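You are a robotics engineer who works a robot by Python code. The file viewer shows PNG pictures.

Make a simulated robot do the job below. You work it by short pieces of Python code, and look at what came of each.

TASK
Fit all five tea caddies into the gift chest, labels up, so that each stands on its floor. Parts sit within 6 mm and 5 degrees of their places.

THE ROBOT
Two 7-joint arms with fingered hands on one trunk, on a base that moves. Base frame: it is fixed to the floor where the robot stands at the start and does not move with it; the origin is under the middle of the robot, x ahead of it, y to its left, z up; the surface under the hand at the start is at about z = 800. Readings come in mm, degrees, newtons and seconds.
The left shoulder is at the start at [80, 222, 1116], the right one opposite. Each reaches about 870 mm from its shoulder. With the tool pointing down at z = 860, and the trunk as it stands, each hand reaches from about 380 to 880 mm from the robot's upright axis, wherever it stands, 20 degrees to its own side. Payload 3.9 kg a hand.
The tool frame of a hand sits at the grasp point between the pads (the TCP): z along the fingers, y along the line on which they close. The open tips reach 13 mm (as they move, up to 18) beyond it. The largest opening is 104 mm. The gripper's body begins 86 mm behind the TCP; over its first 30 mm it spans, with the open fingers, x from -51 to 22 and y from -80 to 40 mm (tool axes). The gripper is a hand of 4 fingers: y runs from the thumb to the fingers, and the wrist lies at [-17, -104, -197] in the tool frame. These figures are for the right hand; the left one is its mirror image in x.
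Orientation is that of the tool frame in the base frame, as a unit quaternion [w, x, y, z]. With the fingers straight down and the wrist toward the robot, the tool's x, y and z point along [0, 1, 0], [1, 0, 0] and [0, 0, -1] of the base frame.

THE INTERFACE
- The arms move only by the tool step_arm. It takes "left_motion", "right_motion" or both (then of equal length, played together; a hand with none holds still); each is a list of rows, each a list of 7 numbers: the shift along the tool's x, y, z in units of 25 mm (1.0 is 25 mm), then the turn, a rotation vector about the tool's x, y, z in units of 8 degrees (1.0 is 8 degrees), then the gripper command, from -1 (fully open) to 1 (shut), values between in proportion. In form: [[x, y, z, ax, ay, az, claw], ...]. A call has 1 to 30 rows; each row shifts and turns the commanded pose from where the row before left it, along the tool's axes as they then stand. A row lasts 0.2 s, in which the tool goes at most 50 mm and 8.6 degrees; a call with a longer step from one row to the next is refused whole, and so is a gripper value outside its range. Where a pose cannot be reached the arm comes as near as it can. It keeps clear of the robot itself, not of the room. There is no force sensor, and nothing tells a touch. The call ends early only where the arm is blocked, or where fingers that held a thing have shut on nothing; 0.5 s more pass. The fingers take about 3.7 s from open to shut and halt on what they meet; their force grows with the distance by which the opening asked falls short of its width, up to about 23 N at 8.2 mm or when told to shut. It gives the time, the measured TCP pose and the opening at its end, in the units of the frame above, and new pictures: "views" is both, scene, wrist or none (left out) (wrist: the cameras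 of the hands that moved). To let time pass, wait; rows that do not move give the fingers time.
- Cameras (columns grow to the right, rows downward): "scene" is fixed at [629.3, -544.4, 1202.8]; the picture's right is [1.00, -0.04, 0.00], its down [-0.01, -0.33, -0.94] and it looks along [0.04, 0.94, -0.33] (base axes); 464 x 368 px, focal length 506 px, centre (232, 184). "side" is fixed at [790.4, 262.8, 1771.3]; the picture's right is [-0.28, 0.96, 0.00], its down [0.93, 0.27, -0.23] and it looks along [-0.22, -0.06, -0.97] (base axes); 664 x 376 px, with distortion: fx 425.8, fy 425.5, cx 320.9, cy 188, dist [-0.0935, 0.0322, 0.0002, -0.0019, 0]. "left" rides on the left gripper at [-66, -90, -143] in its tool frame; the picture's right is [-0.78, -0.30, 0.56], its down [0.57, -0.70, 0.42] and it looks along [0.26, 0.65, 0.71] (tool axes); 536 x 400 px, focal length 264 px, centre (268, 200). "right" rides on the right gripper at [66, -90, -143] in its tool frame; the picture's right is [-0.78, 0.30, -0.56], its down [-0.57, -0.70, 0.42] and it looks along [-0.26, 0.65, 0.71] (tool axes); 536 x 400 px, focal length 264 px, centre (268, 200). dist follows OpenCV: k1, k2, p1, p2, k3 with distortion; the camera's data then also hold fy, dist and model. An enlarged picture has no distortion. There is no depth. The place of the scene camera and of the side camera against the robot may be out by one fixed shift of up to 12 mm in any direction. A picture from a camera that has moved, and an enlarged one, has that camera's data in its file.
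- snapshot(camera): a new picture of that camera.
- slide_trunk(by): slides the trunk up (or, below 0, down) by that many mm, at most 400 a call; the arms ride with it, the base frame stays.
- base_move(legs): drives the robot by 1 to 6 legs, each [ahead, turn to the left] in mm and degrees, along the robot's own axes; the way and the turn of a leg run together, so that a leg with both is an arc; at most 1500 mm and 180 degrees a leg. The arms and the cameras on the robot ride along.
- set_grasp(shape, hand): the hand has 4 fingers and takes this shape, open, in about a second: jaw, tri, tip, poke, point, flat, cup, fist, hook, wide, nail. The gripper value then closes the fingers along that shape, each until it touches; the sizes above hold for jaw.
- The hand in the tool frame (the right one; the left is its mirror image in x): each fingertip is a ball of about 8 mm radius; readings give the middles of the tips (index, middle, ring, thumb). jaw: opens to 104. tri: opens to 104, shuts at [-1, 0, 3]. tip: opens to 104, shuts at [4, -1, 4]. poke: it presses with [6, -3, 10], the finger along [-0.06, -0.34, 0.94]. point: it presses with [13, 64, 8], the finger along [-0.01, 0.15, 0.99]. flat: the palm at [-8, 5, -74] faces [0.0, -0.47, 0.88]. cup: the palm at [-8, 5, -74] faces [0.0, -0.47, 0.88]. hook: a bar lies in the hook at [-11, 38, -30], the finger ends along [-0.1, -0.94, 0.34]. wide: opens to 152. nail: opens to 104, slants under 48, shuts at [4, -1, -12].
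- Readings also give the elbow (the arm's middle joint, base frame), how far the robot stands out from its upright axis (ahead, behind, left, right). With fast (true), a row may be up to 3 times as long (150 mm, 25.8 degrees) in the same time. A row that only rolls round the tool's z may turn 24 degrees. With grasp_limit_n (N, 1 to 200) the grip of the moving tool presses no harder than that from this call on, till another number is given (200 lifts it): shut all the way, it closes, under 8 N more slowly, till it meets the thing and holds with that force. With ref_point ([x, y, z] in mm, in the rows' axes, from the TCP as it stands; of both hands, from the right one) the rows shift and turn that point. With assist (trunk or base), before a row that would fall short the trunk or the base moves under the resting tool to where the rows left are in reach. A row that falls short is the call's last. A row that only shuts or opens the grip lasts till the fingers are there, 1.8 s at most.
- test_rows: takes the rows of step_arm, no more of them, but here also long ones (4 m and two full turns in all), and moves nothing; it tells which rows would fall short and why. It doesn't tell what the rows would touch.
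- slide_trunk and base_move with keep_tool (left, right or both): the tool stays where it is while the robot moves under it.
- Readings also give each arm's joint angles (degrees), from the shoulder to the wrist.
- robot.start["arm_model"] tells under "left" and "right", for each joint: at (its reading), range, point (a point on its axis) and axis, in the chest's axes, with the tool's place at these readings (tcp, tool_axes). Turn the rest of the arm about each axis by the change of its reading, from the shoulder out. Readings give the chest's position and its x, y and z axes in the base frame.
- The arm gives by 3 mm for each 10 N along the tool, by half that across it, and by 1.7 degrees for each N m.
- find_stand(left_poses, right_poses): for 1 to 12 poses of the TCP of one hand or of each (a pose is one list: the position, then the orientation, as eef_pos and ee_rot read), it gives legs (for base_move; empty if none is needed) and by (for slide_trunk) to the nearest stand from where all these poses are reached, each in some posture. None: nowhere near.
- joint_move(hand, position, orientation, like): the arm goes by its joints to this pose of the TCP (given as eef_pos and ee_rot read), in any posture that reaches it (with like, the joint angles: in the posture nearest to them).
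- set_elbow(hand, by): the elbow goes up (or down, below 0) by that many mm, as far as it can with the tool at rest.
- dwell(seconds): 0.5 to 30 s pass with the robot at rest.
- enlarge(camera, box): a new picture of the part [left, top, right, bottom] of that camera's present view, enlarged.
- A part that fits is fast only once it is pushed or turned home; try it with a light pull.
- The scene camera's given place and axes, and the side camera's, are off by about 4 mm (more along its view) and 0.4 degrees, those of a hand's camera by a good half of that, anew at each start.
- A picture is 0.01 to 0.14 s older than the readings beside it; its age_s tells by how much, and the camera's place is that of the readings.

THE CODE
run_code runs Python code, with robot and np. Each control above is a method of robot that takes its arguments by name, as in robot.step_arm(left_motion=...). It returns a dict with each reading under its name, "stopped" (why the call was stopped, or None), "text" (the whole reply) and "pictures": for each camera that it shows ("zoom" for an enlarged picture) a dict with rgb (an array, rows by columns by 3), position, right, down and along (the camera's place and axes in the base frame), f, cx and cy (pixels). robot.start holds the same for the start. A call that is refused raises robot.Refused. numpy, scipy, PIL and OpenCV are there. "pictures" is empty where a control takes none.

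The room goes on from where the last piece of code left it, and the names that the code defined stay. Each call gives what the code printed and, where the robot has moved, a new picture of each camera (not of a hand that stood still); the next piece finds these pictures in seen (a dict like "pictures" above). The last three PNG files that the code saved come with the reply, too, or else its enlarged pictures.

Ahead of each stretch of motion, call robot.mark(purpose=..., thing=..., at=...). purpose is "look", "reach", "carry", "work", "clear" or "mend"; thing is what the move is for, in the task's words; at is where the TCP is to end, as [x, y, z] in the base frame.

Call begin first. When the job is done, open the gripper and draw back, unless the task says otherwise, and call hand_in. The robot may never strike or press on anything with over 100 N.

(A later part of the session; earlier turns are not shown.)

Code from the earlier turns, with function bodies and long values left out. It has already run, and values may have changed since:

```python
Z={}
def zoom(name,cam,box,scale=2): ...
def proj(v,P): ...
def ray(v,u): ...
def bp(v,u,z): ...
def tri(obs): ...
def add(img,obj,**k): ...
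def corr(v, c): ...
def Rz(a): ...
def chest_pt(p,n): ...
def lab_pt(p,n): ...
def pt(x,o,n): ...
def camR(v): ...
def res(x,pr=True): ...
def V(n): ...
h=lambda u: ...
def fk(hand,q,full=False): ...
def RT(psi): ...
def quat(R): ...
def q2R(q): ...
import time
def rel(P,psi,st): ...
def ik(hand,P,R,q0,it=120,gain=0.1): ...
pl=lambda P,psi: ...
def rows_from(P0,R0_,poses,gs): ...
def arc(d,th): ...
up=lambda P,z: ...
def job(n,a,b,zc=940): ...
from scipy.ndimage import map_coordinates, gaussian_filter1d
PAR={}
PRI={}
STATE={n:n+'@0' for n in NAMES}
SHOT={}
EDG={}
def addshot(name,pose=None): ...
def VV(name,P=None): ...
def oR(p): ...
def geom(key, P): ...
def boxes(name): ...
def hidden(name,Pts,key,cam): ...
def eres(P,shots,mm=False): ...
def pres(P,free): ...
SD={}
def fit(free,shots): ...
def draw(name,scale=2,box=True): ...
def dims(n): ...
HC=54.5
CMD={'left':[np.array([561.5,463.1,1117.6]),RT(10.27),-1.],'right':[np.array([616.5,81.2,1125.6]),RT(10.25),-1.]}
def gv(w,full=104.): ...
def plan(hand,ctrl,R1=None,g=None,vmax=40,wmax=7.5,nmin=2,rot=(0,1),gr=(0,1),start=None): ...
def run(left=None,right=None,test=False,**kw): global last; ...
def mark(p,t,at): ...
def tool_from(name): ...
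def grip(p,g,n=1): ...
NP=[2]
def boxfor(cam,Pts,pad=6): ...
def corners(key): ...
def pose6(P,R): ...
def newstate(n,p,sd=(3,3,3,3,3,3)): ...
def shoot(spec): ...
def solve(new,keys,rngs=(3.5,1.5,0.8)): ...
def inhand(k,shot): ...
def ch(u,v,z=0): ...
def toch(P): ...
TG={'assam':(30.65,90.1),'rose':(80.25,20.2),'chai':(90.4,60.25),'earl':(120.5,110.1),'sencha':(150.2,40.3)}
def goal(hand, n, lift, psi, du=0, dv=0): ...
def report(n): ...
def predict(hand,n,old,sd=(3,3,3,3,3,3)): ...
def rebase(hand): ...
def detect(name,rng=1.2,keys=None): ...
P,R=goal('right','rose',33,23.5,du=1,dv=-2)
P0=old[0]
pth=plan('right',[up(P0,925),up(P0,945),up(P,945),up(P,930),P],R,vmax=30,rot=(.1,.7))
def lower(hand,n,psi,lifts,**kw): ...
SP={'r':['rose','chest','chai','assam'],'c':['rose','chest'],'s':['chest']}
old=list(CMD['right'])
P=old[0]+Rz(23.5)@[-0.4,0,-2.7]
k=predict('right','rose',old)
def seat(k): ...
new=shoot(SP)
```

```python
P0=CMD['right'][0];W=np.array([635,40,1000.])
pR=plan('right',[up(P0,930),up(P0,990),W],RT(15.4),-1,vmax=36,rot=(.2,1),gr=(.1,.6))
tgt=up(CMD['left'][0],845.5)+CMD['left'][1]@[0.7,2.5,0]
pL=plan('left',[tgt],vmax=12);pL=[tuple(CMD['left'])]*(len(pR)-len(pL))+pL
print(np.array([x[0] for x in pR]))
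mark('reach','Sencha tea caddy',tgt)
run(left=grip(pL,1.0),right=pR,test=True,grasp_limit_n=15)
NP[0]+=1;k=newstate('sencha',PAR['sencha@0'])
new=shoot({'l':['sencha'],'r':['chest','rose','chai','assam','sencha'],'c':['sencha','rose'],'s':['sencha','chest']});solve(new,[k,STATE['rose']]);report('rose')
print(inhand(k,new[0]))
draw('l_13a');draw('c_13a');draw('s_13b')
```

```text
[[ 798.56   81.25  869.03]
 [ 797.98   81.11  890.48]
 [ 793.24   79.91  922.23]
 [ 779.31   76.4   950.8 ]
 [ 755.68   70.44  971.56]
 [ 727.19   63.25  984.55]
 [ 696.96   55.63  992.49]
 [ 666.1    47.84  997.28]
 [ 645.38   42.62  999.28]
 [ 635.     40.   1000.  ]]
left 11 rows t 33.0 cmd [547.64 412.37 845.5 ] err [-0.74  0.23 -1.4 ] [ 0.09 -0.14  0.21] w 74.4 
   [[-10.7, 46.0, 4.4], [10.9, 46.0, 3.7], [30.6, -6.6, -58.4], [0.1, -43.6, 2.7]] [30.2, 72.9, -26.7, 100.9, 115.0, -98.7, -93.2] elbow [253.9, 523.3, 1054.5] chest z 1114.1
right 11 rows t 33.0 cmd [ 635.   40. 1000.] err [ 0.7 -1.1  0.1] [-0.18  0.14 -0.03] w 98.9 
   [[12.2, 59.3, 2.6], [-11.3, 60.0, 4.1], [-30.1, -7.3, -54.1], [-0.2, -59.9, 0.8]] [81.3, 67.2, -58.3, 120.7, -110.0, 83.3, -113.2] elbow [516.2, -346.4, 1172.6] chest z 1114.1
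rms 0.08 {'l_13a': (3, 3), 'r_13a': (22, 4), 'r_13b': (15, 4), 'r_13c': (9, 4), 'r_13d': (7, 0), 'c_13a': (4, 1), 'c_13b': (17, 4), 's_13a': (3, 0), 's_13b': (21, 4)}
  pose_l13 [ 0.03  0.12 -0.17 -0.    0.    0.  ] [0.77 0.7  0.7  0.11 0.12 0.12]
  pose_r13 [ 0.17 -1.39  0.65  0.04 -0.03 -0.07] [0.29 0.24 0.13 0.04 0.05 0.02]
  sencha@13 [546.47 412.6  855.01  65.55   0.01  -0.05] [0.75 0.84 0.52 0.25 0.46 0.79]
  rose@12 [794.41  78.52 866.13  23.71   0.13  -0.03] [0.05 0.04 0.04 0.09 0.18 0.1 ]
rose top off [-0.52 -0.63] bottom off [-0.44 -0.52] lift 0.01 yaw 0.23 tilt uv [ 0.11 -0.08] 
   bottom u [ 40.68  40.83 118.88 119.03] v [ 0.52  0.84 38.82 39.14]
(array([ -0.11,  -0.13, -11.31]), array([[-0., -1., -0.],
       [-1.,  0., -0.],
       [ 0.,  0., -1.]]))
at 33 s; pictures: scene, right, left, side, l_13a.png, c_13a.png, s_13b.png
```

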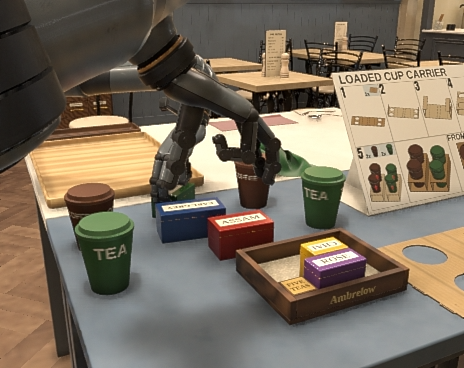

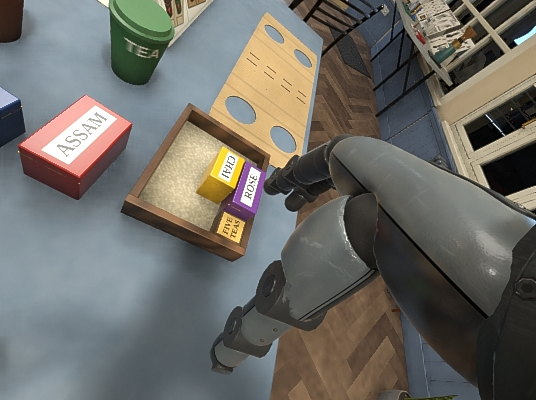

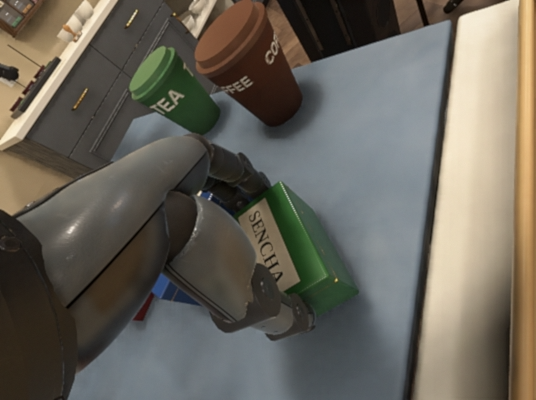

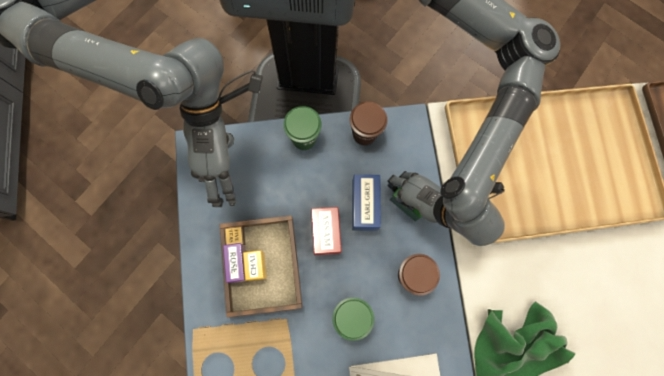

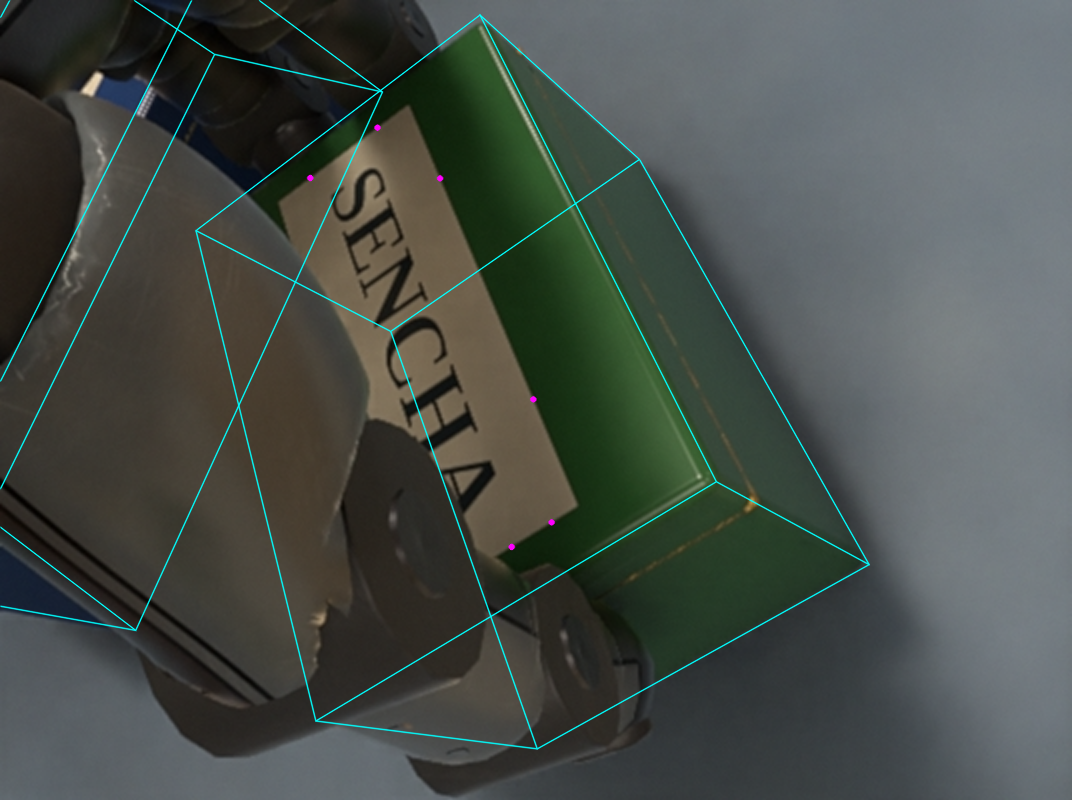

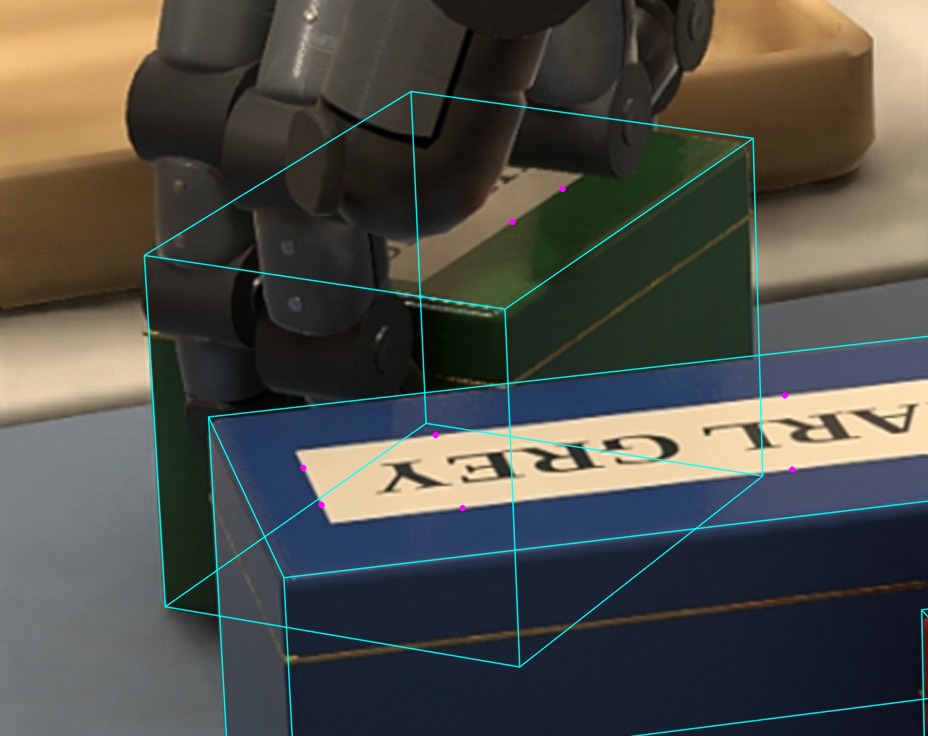

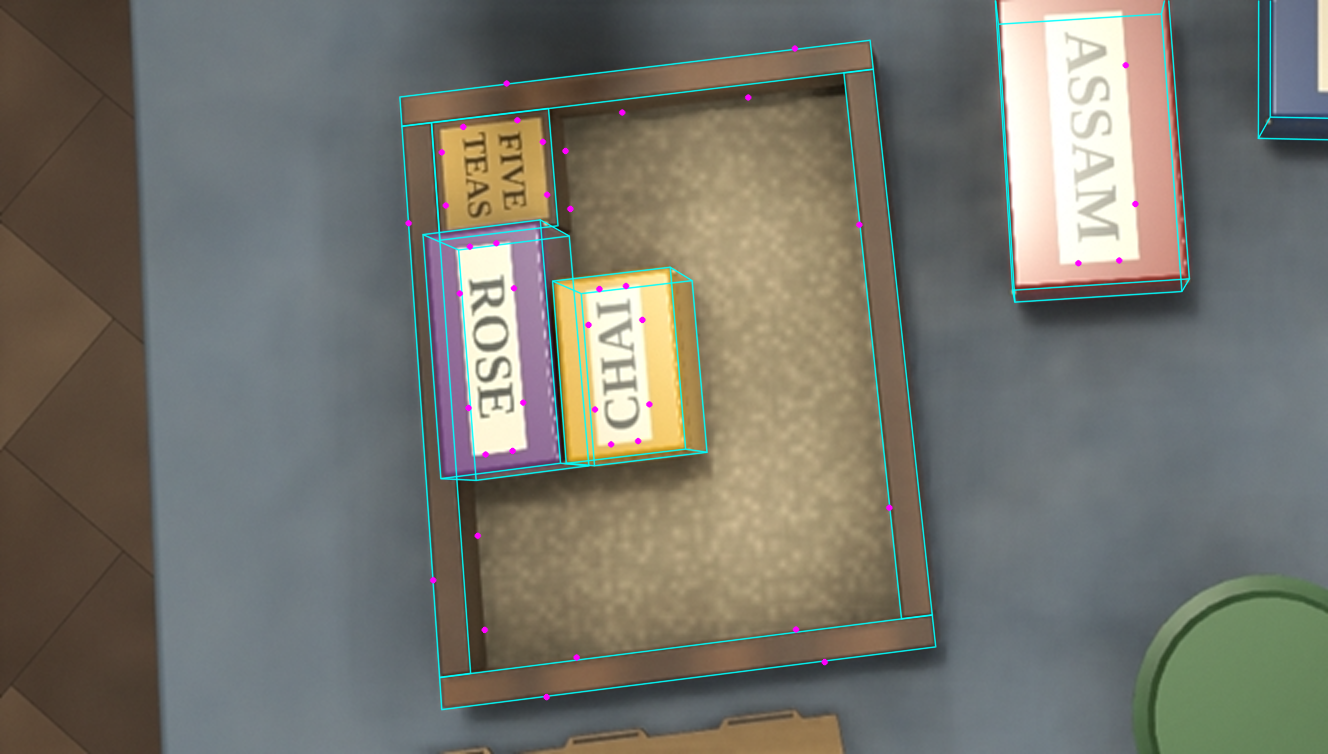

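```python
t=time.time();print(fit(list(PAR),[n for n in SHOT if EDG.get(n)]),time.time()-t)
for kk in ['cam_s','cam_c','cam_l','cam_r','chest','ztop','lab_assam','lab_earl','lab_sencha']: print(kk,PAR[kk],SD[kk][:4])
report('chai');report('rose');print(inhand(k,'l_13a')[0])
old=list(CMD['left']);P,R=goal('left','sencha',33,-66.5,du=2.5,dv=1);P0=old[0]
pth=plan('left',[up(P0,935),up(P0,955),up(P,965),up(P,945),up(P,925),P],R,vmax=36,rot=(.1,.8))
print(np.array([toch(x[0]) for x in pth]))
run(left=pth,test='only')
```

```text
0.08505031513621014 20.845281839370728
cam_s [ 2.99  2.45  5.88  0.08  0.09 -0.18] [0.79 0.84 1.1  0.05]
cam_c [ 0.32  6.87  5.75 -0.05 -0.05  0.03] [1.05 0.64 0.97 0.01]
cam_l [-2.9   0.31 -1.73 -0.25  0.11  0.19] [0.53 0.49 0.6  0.06]
cam_r [ 1.9   0.94  2.68  0.19 -0.16  0.34] [0.59 0.51 0.63 0.05]
chest [729.86  28.7   23.48 181.02 140.65  10.05 803.92 811.42 838.5   40.05  39.79 839.36   2.93  37.1    2.79  36.97] [0.5  0.49 0.07 0.19]
ztop [855.03] [0.65]
lab_assam [83.29 26.21] [0.09 0.04]
lab_earl [100.53  26.3 ] [0.12 0.05]
lab_sencha [66.7  26.28] [0.1  0.07]
chai top off [-0.21 -0.11] bottom off [-0.16  0.01] lift 0.17 yaw -0.27 tilt uv [ 0.14 -0.05] 
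   bottom u [ 61.05  61.23 119.25 119.43] v [40.98 41.25 79.28 79.55]
rose top off [-0.44 -0.65] bottom off [-0.37 -0.53] lift 0.17 yaw 0.24 tilt uv [ 0.12 -0.08] 
   bottom u [ 40.75  40.91 118.95 119.11] v [ 0.5   0.83 38.8  39.13]
[  0.28   0.69 -11.24]
[[-14.25 424.42 856.71]
 [-13.25 422.14 878.94]
 [ -6.05 405.73 906.68]
 [  5.79 378.76 922.62]
 [ 18.75 349.23 932.1 ]
 [ 32.02 318.98 938.36]
 [ 45.43 288.44 942.68]
 [ 58.89 257.76 945.63]
 [ 72.39 227.01 947.48]
 [ 85.9  196.23 948.35]
 [ 99.41 165.43 948.22]
 [112.92 134.66 946.92]
 [126.38 103.99 943.97]
 [139.67  73.71 937.96]
 [151.32  47.15 922.17]
 [153.43  42.36 900.75]
 [153.45  42.31 889.54]]
every row is in reach
left fingertips at the last pose, as now bent (base frame): [[861.0, 82.0, 885.0], [881.0, 91.0, 885.0], [878.0, 147.0, 947.0], [836.0, 169.0, 886.0]]
at 33 s; pictures: scene, side
```

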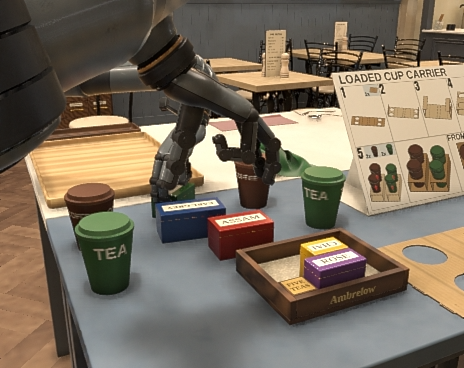

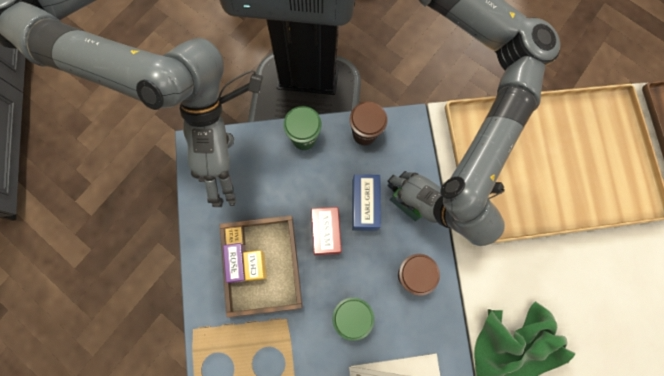

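```python
HC=54.65
pth=plan('left',[up(P0,935),up(P0,955),up(P,965)+Rz(23.5)@[12,0,0],up(P,955),up(P,935),P],R,vmax=36,rot=(.1,.8))
print(np.array([toch(x[0]) for x in pth[-5:]]))
mark('carry','Sencha tea caddy',P-[0,0,33])
run(left=pth)
k=predict('left','sencha',old)
SP={'l':['sencha','chest','rose','chai'],'r':['sencha','chest','assam'],'c':['sencha','chest'],'s':['chest']}
new=shoot(SP);solve(new,[k]);report('sencha')
print(inhand(k,new[0]))
for n in ['l_14b','c_14a','r_14a']: draw(n)
```

```text
[[131.07 100.44 948.77]
 [143.78  69.42 942.87]
 [152.9   44.78 923.37]
 [153.46  42.33 900.9 ]
 [153.45  42.31 889.54]]
left 17 rows t 36.9 cmd [853.75 128.64 889.54] err [ 0.35  1.76 -0.84] [-0.04 -0.1  -0.18] w 74.4 
   [[-10.8, 44.8, 4.0], [11.0, 45.7, 3.6], [30.5, -4.6, -65.7], [-0.1, -45.0, 2.9]] [75.7, 19.7, -46.9, 46.8, 88.7, -70.9, -44.5] elbow [482.2, 303.6, 1074.4] chest z 1113.2
rms 0.08 {'l_14a': (9, 3), 'l_14b': (19, 3), 'l_14c': (12, 0), 'l_14d': (8, 0), 'r_14a': (12, 4), 'r_14b': (25, 4), 'r_14c': (7, 0), 'c_14a': (10, 3), 'c_14b': (22, 3), 's_14a': (16, 0)}
  pose_l14 [-0.08  0.28 -1.17 -0.06  0.07 -0.08] [0.17 0.16 0.1  0.05 0.05 0.03]
  pose_r14 [ 0.53 -0.71  0.26  0.03 -0.05 -0.04] [0.32 0.26 0.12 0.04 0.05 0.02]
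  sencha@14 [854.15 128.54 899.45 113.17   0.01  -0.34] [0.07 0.04 0.05 0.13 0.1  0.14]
sencha top off [3.58 1.76] bottom off [3.87 1.64] lift 33.39 yaw -0.30 tilt uv [-0.13 -0.31] 
   bottom u [124.77 125.18 182.97 183.38] v [ 2.68  2.99 80.88 81.19]
(array([  0.2 ,   0.47, -11.2 ]), array([[-0.  , -1.  , -0.01],
       [-1.  ,  0.  , -0.  ],
       [ 0.  ,  0.01, -1.  ]]))
at 37 s; pictures: scene, left, side, l_14b.png, c_14a.png, r_14a.png
```

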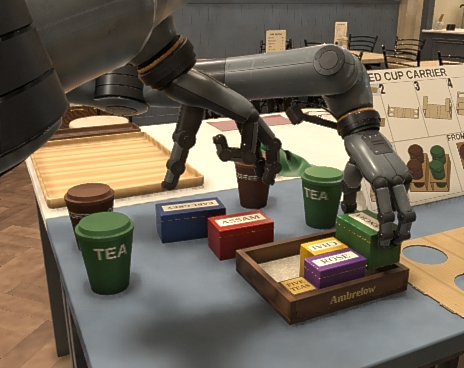

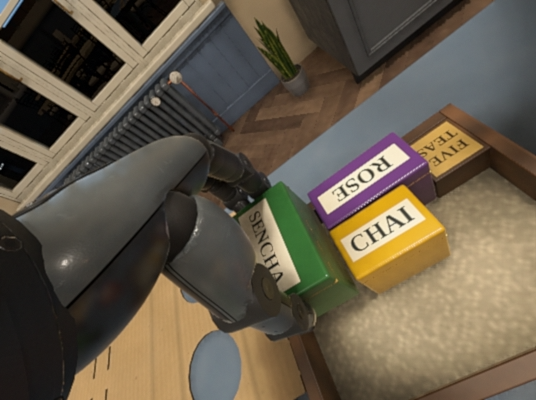

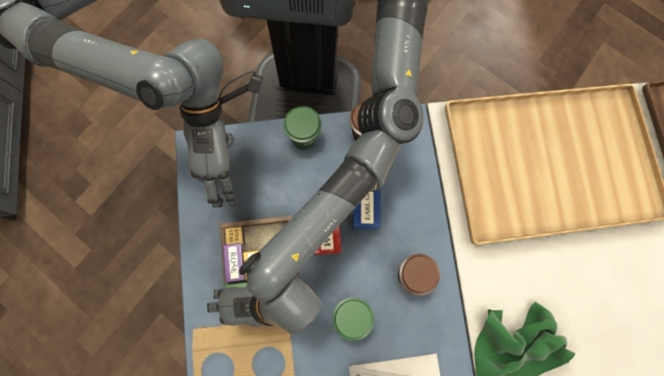

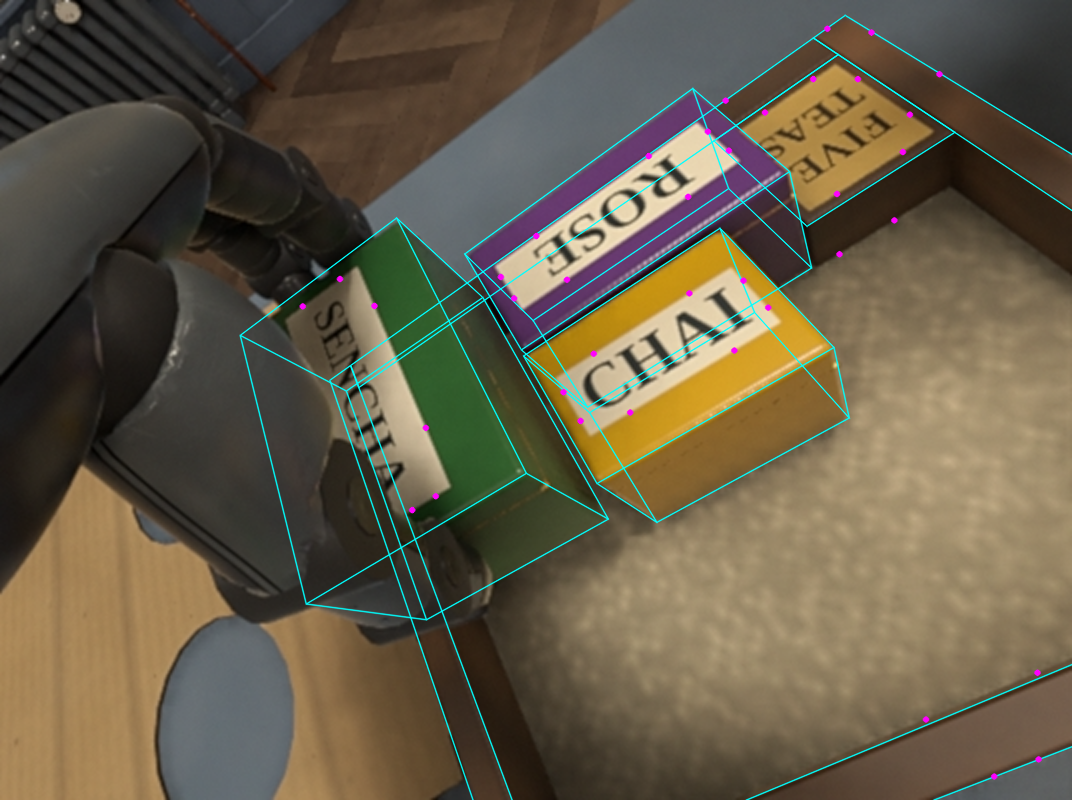

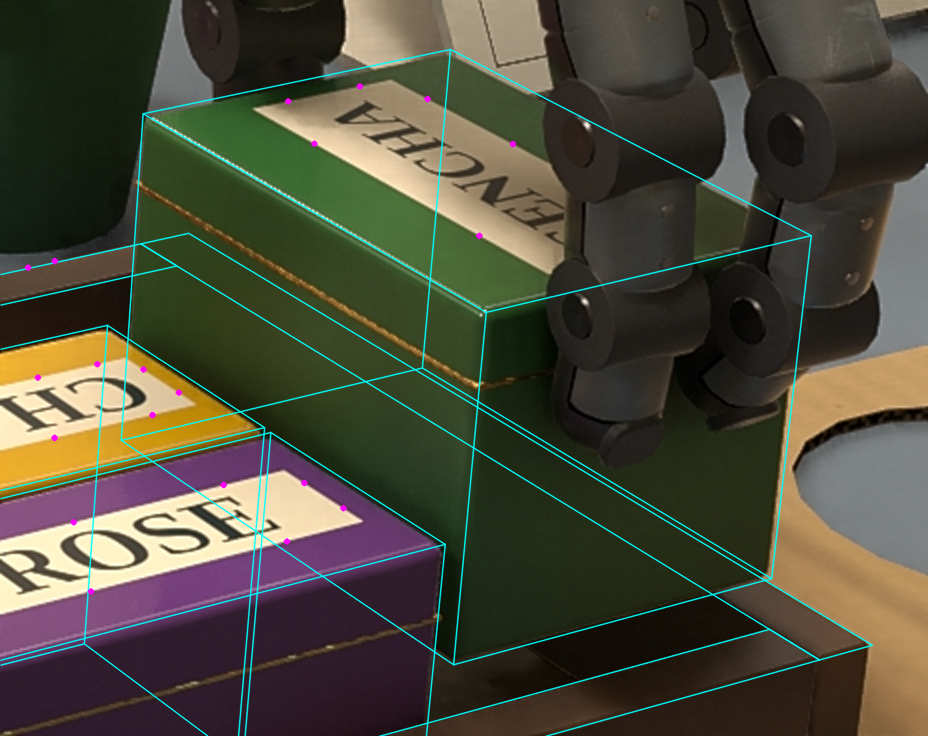

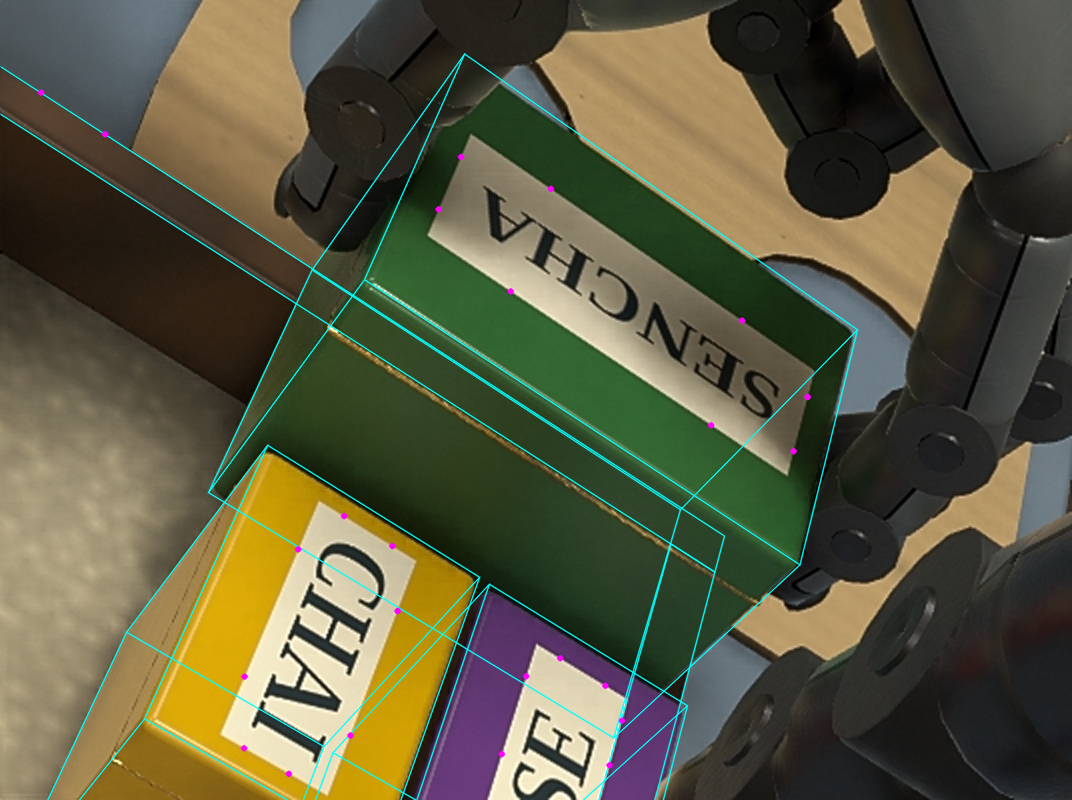

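```python
k=lower('left','sencha',-66.5,[33,30,25,18,10,5,3],dv=0.4)
new=shoot(SP);solve(new,[k]);report('sencha');print(inhand(k,new[0]))
for n in ['c_15a','r_15a']: draw(n)
```

```text
left 7 rows t 38.5 cmd [850.95 125.97 859.15] err [-0.55  0.73  0.45] [ 0.08 -0.41  0.1 ] w 74.4 
   [[-10.8, 44.8, 4.0], [11.0, 45.7, 3.6], [30.5, -4.6, -65.7], [-0.1, -45.0, 2.9]] [72.7, 19.2, -47.6, 48.2, 87.1, -68.4, -44.2] elbow [479.8, 303.2, 1057.5] chest z 1113.2
rms 0.10 {'l_15a': (9, 3), 'l_15b': (18, 3), 'l_15c': (13, 1), 'l_15d': (10, 2), 'r_15a': (11, 4), 'r_15b': (25, 4), 'r_15c': (7, 0), 'c_15a': (10, 3), 'c_15b': (22, 3), 's_15a': (15, 0)}
  pose_l15 [-0.3   0.39  0.12  0.2   0.19  0.05] [0.14 0.14 0.08 0.05 0.05 0.02]
  pose_r15 [ 0.31 -0.69  0.2   0.04  0.01 -0.04] [0.3  0.28 0.12 0.04 0.05 0.02]
  sencha@15 [850.34 124.92 869.79 113.48   0.    -0.14] [0.05 0.04 0.05 0.1  0.1  0.15]
sencha top off [-1.36 -0.04] bottom off [-1.23 -0.09] lift 3.73 yaw 0.00 tilt uv [-0.05 -0.13] 
   bottom u [119.87 119.87 178.06 178.07] v [ 1.11  1.11 79.31 79.31]
(array([  0.24,   0.29, -11.44]), array([[-0.  , -1.  , -0.01],
       [-1.  ,  0.  , -0.  ],
       [ 0.  ,  0.01, -1.  ]]))
at 39 s; pictures: scene, left, side, c_15a.png, r_15a.png
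```

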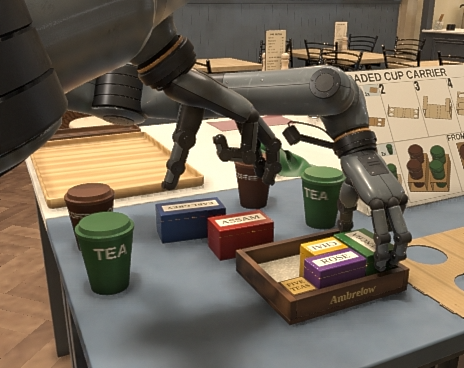

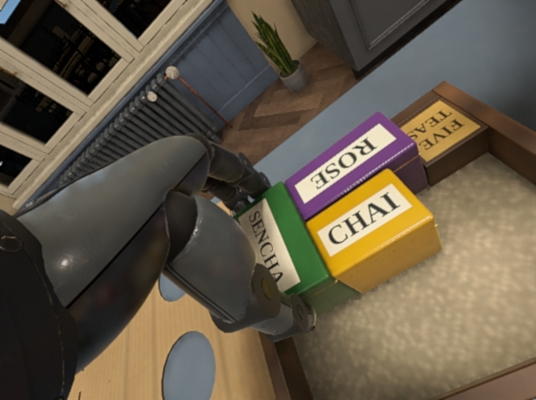

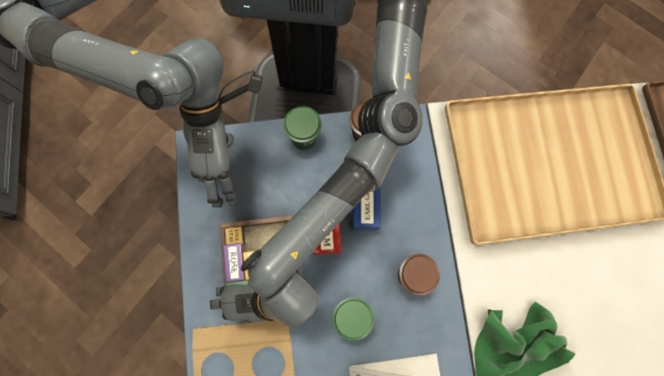

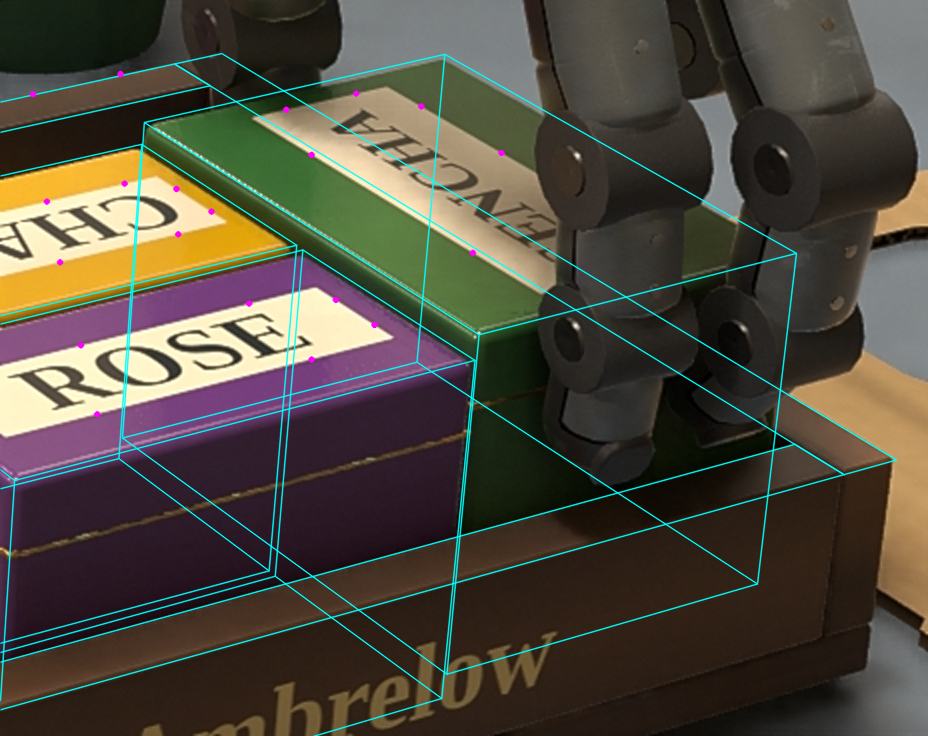

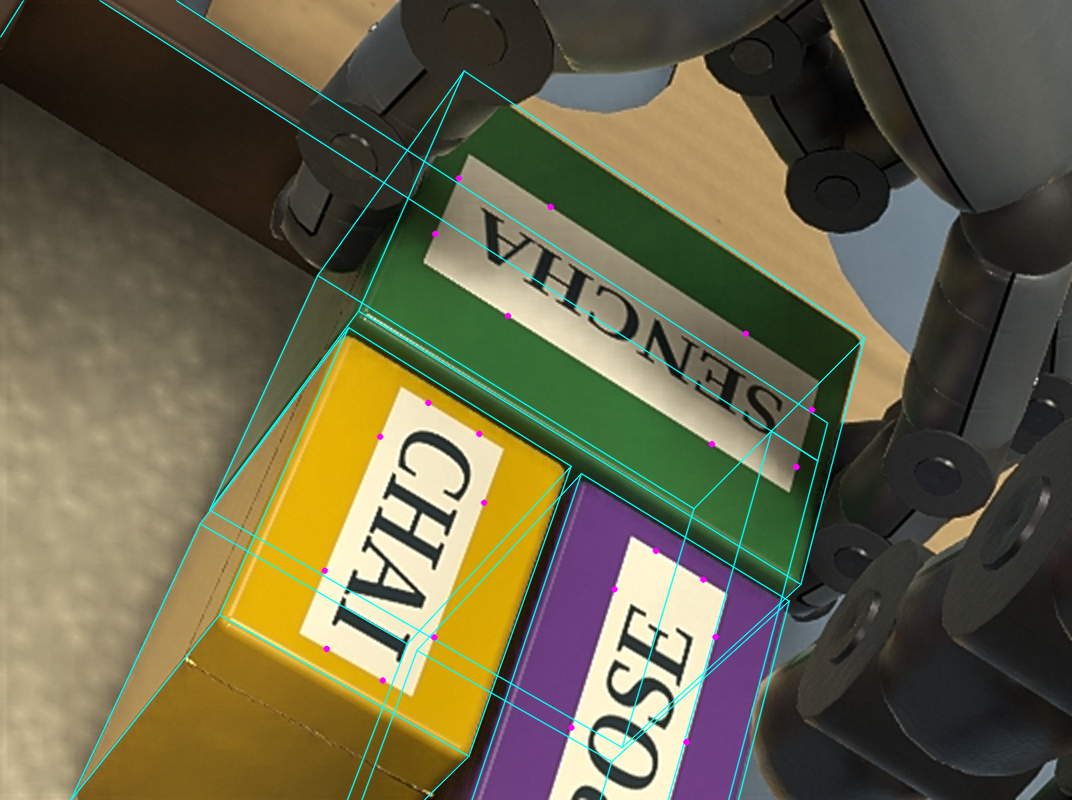

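```python
old=list(CMD['left']);P=old[0]+Rz(23.5)@[1.1,0,-3.7]
run(left=[(P,old[1],1.0),(P,old[1],1.0),(P,old[1],gv(93))])
k=predict('left','sencha',old);seat(k)
new=shoot(SP);solve(new,[k]);report('sencha');print(inhand(k,new[0]))
for n in ['c_16a']: draw(n)
```

```text
left 3 rows t 40.4 cmd [851.96 126.41 855.45] err [-0.46  0.59  0.55] [-0.03 -0.44  0.1 ] w 93.2 
   [[-11.9, 53.7, 5.3], [11.5, 54.4, 4.2], [29.8, -6.6, -54.0], [1.7, -56.5, 3.6]] [72.9, 18.5, -47.5, 46.6, 87.3, -68.2, -45.2] elbow [477.9, 298.2, 1058.4] chest z 1113.2
rms 0.10 {'l_16a': (8, 3), 'l_16b': (18, 3), 'l_16c': (14, 2), 'l_16d': (10, 2), 'r_16a': (11, 4), 'r_16b': (25, 4), 'r_16c': (7, 0), 'c_16a': (10, 3), 'c_16b': (21, 3), 's_16a': (16, 0)}
  pose_l16 [-0.81  0.41  1.2   0.22  0.2   0.05] [0.14 0.13 0.08 0.05 0.05 0.02]
  pose_r16 [ 0.28 -0.8   0.17  0.02 -0.   -0.04] [0.3  0.28 0.12 0.04 0.05 0.02]
  sencha@16 [851.38 127.2  866.06 113.23   0.11   0.08] [0.05 0.04 0.05 0.1  0.09 0.13]
sencha top off [0.51 1.63] bottom off [0.48 1.76] lift -0.00 yaw -0.25 tilt uv [0.13 0.03] 
   bottom u [121.41 121.75 179.61 179.95] v [ 2.83  3.08 81.03 81.28]
(array([  0.29,  -1.07, -11.39]), array([[ 0., -1., -0.],
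       [-1., -0.,  0.],
       [-0.,  0., -1.]]))
at 40 s; pictures: scene, left, side, c_16a.png
```

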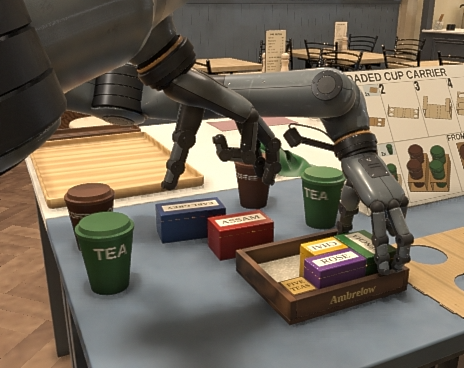

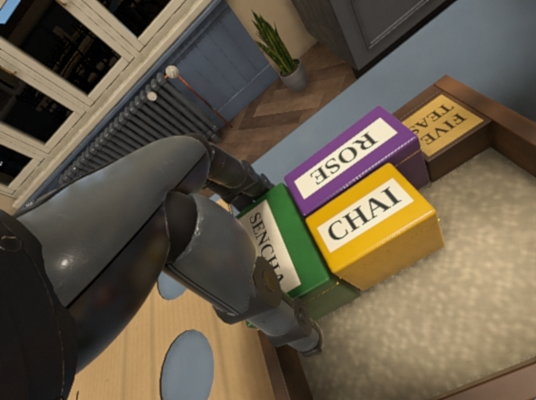

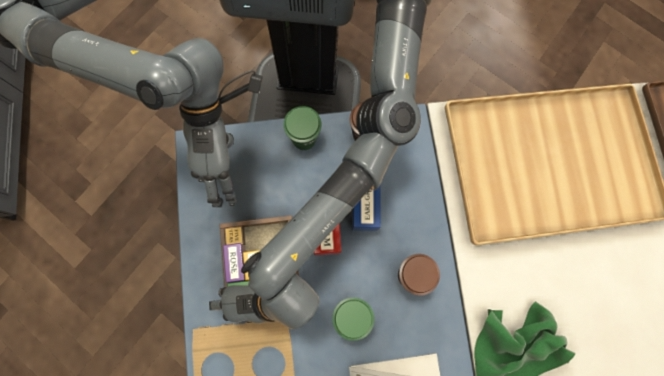

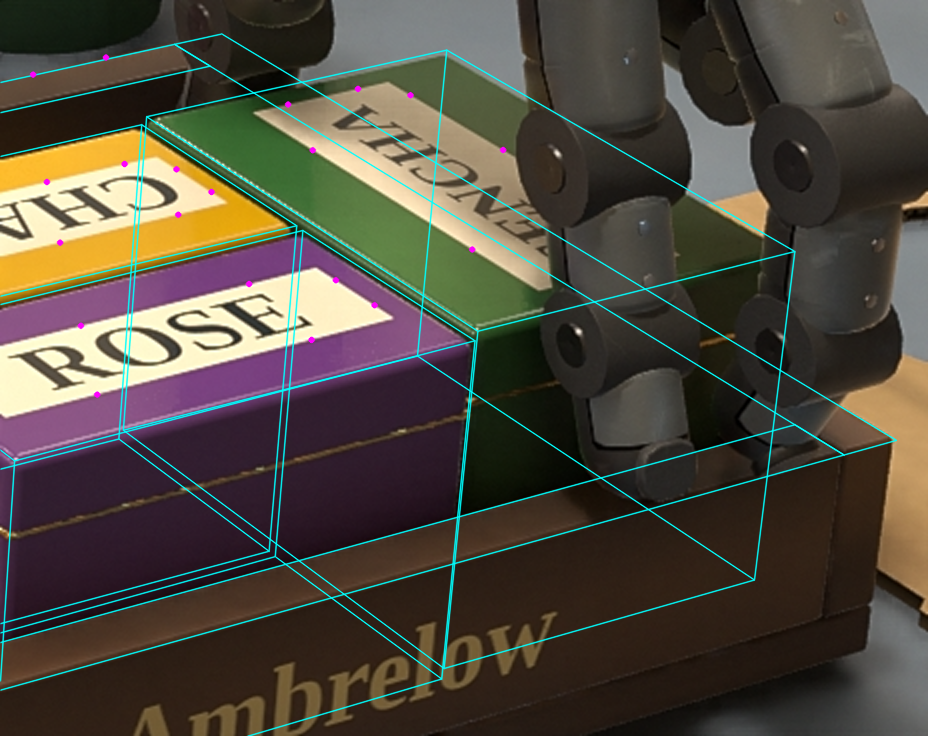

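```python
old=list(CMD['left']);P=old[0]+Rz(23.5)@[-0.8,-10,0.7]
mark('work','Sencha tea caddy',P)
run(left=[(old[0]+Rz(23.5)@[-0.8,d,0.7],old[1],old[2]) for d in (-3,-7,-9,-10)])
NP[0]+=1;k=newstate('sencha',PAR[k])
new=shoot(SP);solve(new,[k]);report('sencha');print(inhand(k,new[0]))
for n in ['r_17a']: draw(n)
```

```text
left 4 rows t 41.6 cmd [855.21 116.92 856.15] err [0.79 1.28 0.55] [-0.03 -0.44  0.1 ] w 91.7 
   [[-10.8, 50.6, 5.5], [11.5, 54.4, 4.2], [29.8, -6.6, -54.0], [-0.1, -56.6, 1.6]] [74.3, 16.4, -47.5, 43.4, 87.2, -67.9, -45.9] elbow [480.9, 290.1, 1064.2] chest z 1113.2
rms 0.09 {'l_17a': (7, 2), 'l_17b': (16, 2), 'l_17c': (13, 1), 'l_17d': (9, 1), 'r_17a': (11, 4), 'r_17b': (25, 4), 'r_17c': (7, 0), 'c_17a': (10, 3), 'c_17b': (23, 4), 's_17a': (15, 0)}
  pose_l17 [-0.11  1.31  0.23  0.17  0.23  0.  ] [0.14 0.15 0.09 0.05 0.05 0.03]
  pose_r17 [-1.37  0.32  0.68  0.02  0.05 -0.  ] [0.3  0.28 0.12 0.04 0.05 0.02]
  sencha@17 [852.34 124.61 866.13 113.32   0.06   0.07] [0.06 0.05 0.05 0.11 0.1  0.16]
sencha top off [ 0.35 -1.13] bottom off [ 0.31 -1.05] lift 0.06 yaw -0.16 tilt uv [0.08 0.04] 
   bottom u [121.3  121.52 179.5  179.72] v [ 0.07  0.23 78.27 78.43]
(array([  0.5 ,  -8.3 , -10.65]), array([[ 0., -1., -0.],
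       [-1., -0.,  0.],
       [-0.,  0., -1.]]))
at 42 s; pictures: scene, left, side, r_17a.png
```

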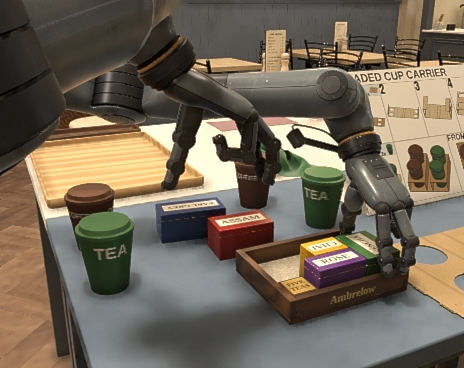

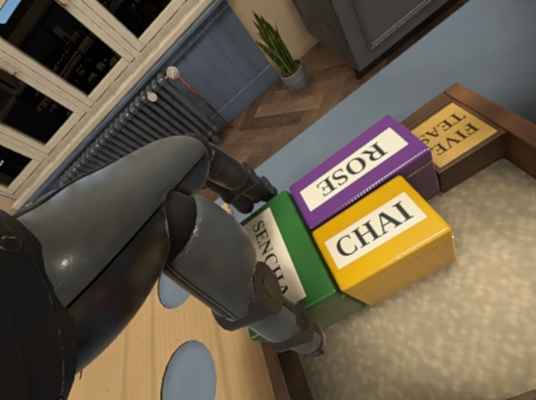

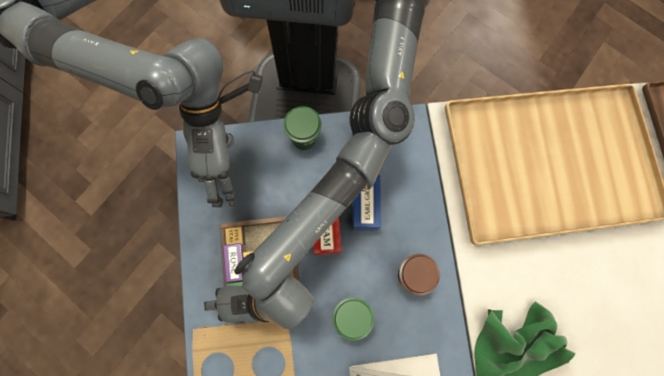

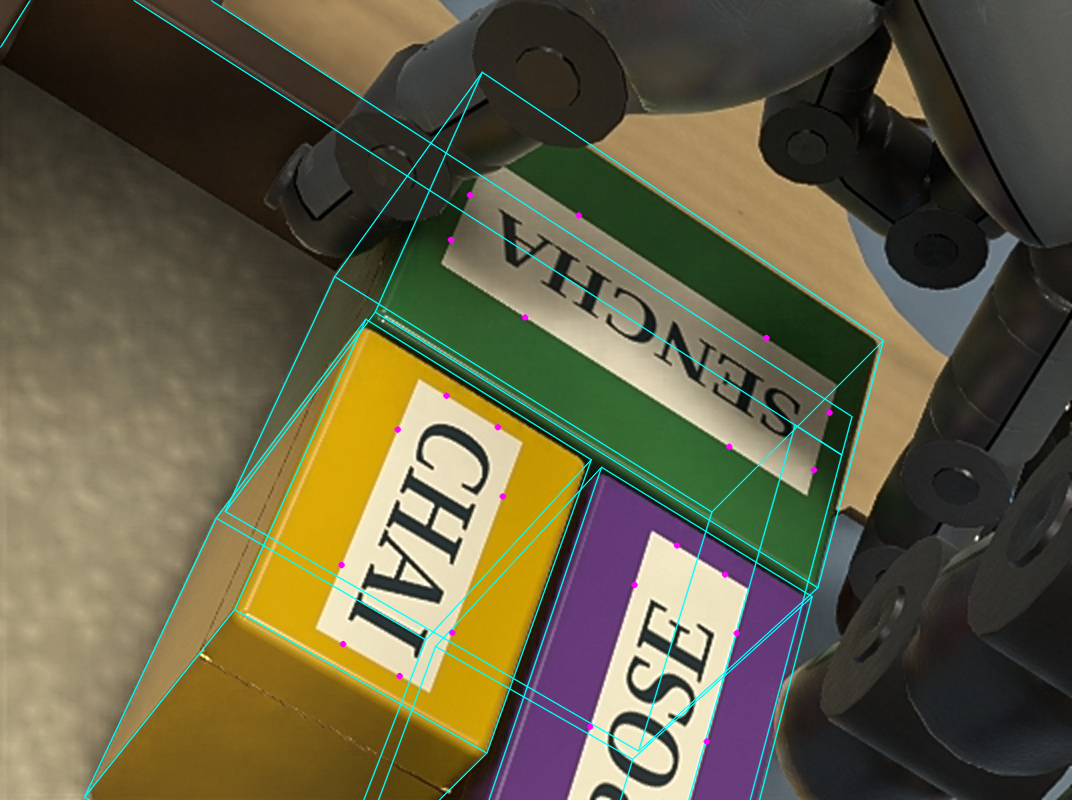

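```python
P0=CMD['left'][0];W=np.array([670,480,1000.]);b=P0+Rz(23.5)@[0,5,0.5]
p1=[(b,CMD['left'][1],CMD['left'][2])]
pL=p1+plan('left',[up(b,940),up(b,1010),W],RT(-25),-1,vmax=38,rot=(.15,1),gr=(.12,.5),start=p1[-1])
e=PAR['earl@0'][:3];Re=RT(15.4);T=e+Re@[12,0,0]
pR=plan('right',[up(T,1000)+[20,-40,0],up(T,990),up(T,940),up(T,884)],Re,gv(138,152),vmax=36,gr=(0,.6))
pR=[tuple(CMD['right'])]*9+pR
print(len(pL),len(pR));print(np.array([x[0] for x in pR[9:]]));print(np.array([x[0] for x in pL]))
run(left=pL,right=pR,test='only')
```

```text
16 22
[[633.51  50.91 999.99]
 [630.46  72.74 999.92]
 [625.7  105.44 999.63]
 [620.69 138.1  999.01]
 [615.39 170.7  997.88]
 [609.74 203.2  995.91]
 [603.67 235.5  992.48]
 [597.09 267.26 986.26]
 [590.1  296.93 973.81]
 [584.33 317.45 949.24]
 [582.13 323.76 917.03]
 [581.87 324.39 895.02]
 [581.86 324.41 884.  ]]
[[ 853.22  121.5   856.65]
 [ 853.19  121.55  869.04]
 [ 852.56  122.79  893.77]
 [ 847.58  132.53  929.02]
 [ 836.03  155.13  955.74]
 [ 820.98  184.59  972.47]
 [ 804.77  216.29  983.02]
 [ 788.16  248.79  989.97]
 [ 771.38  281.62  994.62]
 [ 754.53  314.6   997.69]
 [ 737.64  347.65  999.6 ]
 [ 720.73  380.73 1000.63]
 [ 703.82  413.82 1000.95]
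 [ 686.91  446.91 1000.71]
 [ 675.64  468.97 1000.28]
 [ 670.    480.   1000.  ]]
every row is in reach
left fingertips at the last pose, as now bent (base frame): [[710.0, 449.0, 994.0], [723.0, 467.0, 995.0], [676.0, 510.0, 1053.0], [618.0, 504.0, 997.0]]
right fingertips at the last pose, as now bent (base frame): [[636.0, 350.0, 881.0], [643.0, 328.0, 880.0], [584.0, 292.0, 938.0], [525.0, 307.0, 883.0]]
at 42 s; pictures: scene, side
```

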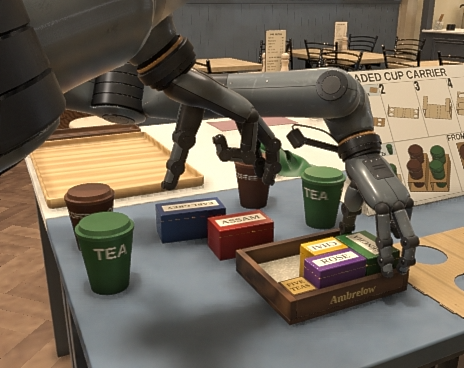

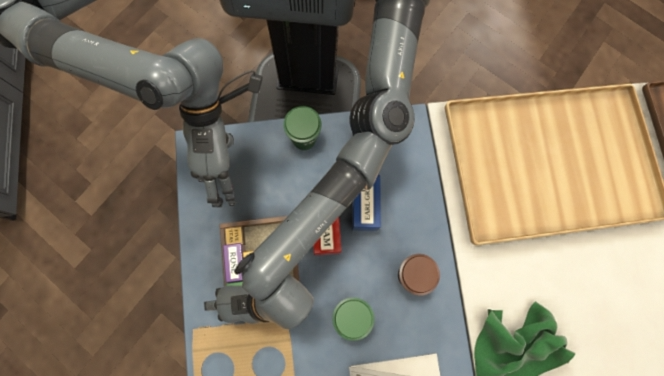

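```python
mark('reach','Earl Grey tea caddy',up(T,843))
r=robot.set_grasp(shape='wide',hand='right');print(r['right_fingertips'],r['right_gripper_width'])
run(left=pL,right=pR)
NP[0]+=1
new=shoot({'r':['earl','assam','chest'],'l':['chest','assam','earl'],'c':['chest','earl','assam'],'s':['chest','assam']});solve(new,[STATE[n] for n in ('sencha','rose','chai')])
for n in ('sencha','rose','chai'): report(n)
print(tool_from(new[0])[0],inhand('earl@0',new[0]))
draw('r_18a');draw('s_18a');draw('l_18a')
```

```text
[[14.9, 81.8, -13.1], [-10.8, 83.0, -11.7], [-36.0, 72.9, -11.1], [0.0, -82.7, -13.3]] 150.7
left 22 rows t 47.5 cmd [ 670.  480. 1000.] err [0.2 0.6 0.3] [ 0.22 -0.13 -0.07] w 96.6 
   [[-11.6, 58.7, 3.1], [11.4, 59.6, 4.3], [29.8, -6.6, -54.0], [0.1, -59.6, 0.5]] [38.1, 86.8, -23.3, 101.8, 100.3, -65.8, -11.5] elbow [232.2, 532.4, 1125.6] chest z 1114.0
right 22 rows t 47.5 cmd [581.86 324.41 884.  ] err [-0.36 -2.01  0.2 ] [-0.18  0.14 -0.03] w 138.6 
   [[13.5, 75.0, -9.2], [-10.6, 77.1, -6.9], [-37.8, 76.2, -11.4], [0.7, -77.7, -8.8]] [91.5, 7.4, -73.7, 76.1, -127.8, 83.6, -96.7] elbow [542.8, -58.7, 1125.6] chest z 1114.0
rms 0.09 {'r_18a': (5, 0), 'r_18b': (6, 0), 'r_18c': (4, 0), 'l_18a': (18, 10), 'l_18b': (3, 0), 'l_18c': (3, 0), 'c_18a': (24, 12), 'c_18b': (5, 0), 'c_18c': (7, 0), 's_18a': (24, 12), 's_18b': (6, 0)}
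  pose_l18 [-0.79  0.44 -0.02  0.11  0.03 -0.05] [0.31 0.21 0.27 0.03 0.04 0.03]
  pose_r18 [ 0.23 -0.74 -0.54  0.    0.03  0.05] [0.24 0.32 0.21 0.08 0.06 0.04]
  sencha@17 [852.2  124.68 866.09 113.45   0.06  -0.24] [0.06 0.07 0.06 0.16 0.15 0.28]
  rose@12 [795.29  78.67 866.    23.8    0.12  -0.08] [0.07 0.07 0.07 0.21 0.24 0.16]
  chai@7 [ 788.32  119.7   866.08 -156.45   -0.28   -0.24] [0.06 0.06 0.06 0.25 0.35 0.22]
sencha top off [ 0.25 -1.  ] bottom off [ 0.49 -1.04] lift 0.02 yaw -0.03 tilt uv [-0.04 -0.25] 
   bottom u [121.57 121.61 179.77 179.81] v [ 0.14  0.17 78.34 78.37]
rose top off [-0.37 -0.59] bottom off [-0.26 -0.52] lift -0.07 yaw 0.33 tilt uv [ 0.08 -0.12] 
   bottom u [ 40.84  41.05 119.04 119.25] v [ 0.46  0.9  38.76 39.2 ]
chai top off [-0.53 -0.08] bottom off [-0.43 -0.42] lift 0.01 yaw 0.07 tilt uv [-0.36 -0.1 ] 
   bottom u [ 60.85  60.9  119.05 119.1 ] v [40.65 40.72 78.95 79.02]
[581.08 324.22 884.58] (array([-11.99,   0.84,  29.58]), array([[ 0., -1., -0.],
       [-1., -0., -0.],
       [ 0.,  0., -1.]]))
at 54 s; pictures: scene, right, left, side, r_18a.png, s_18a.png, l_18a.png
```

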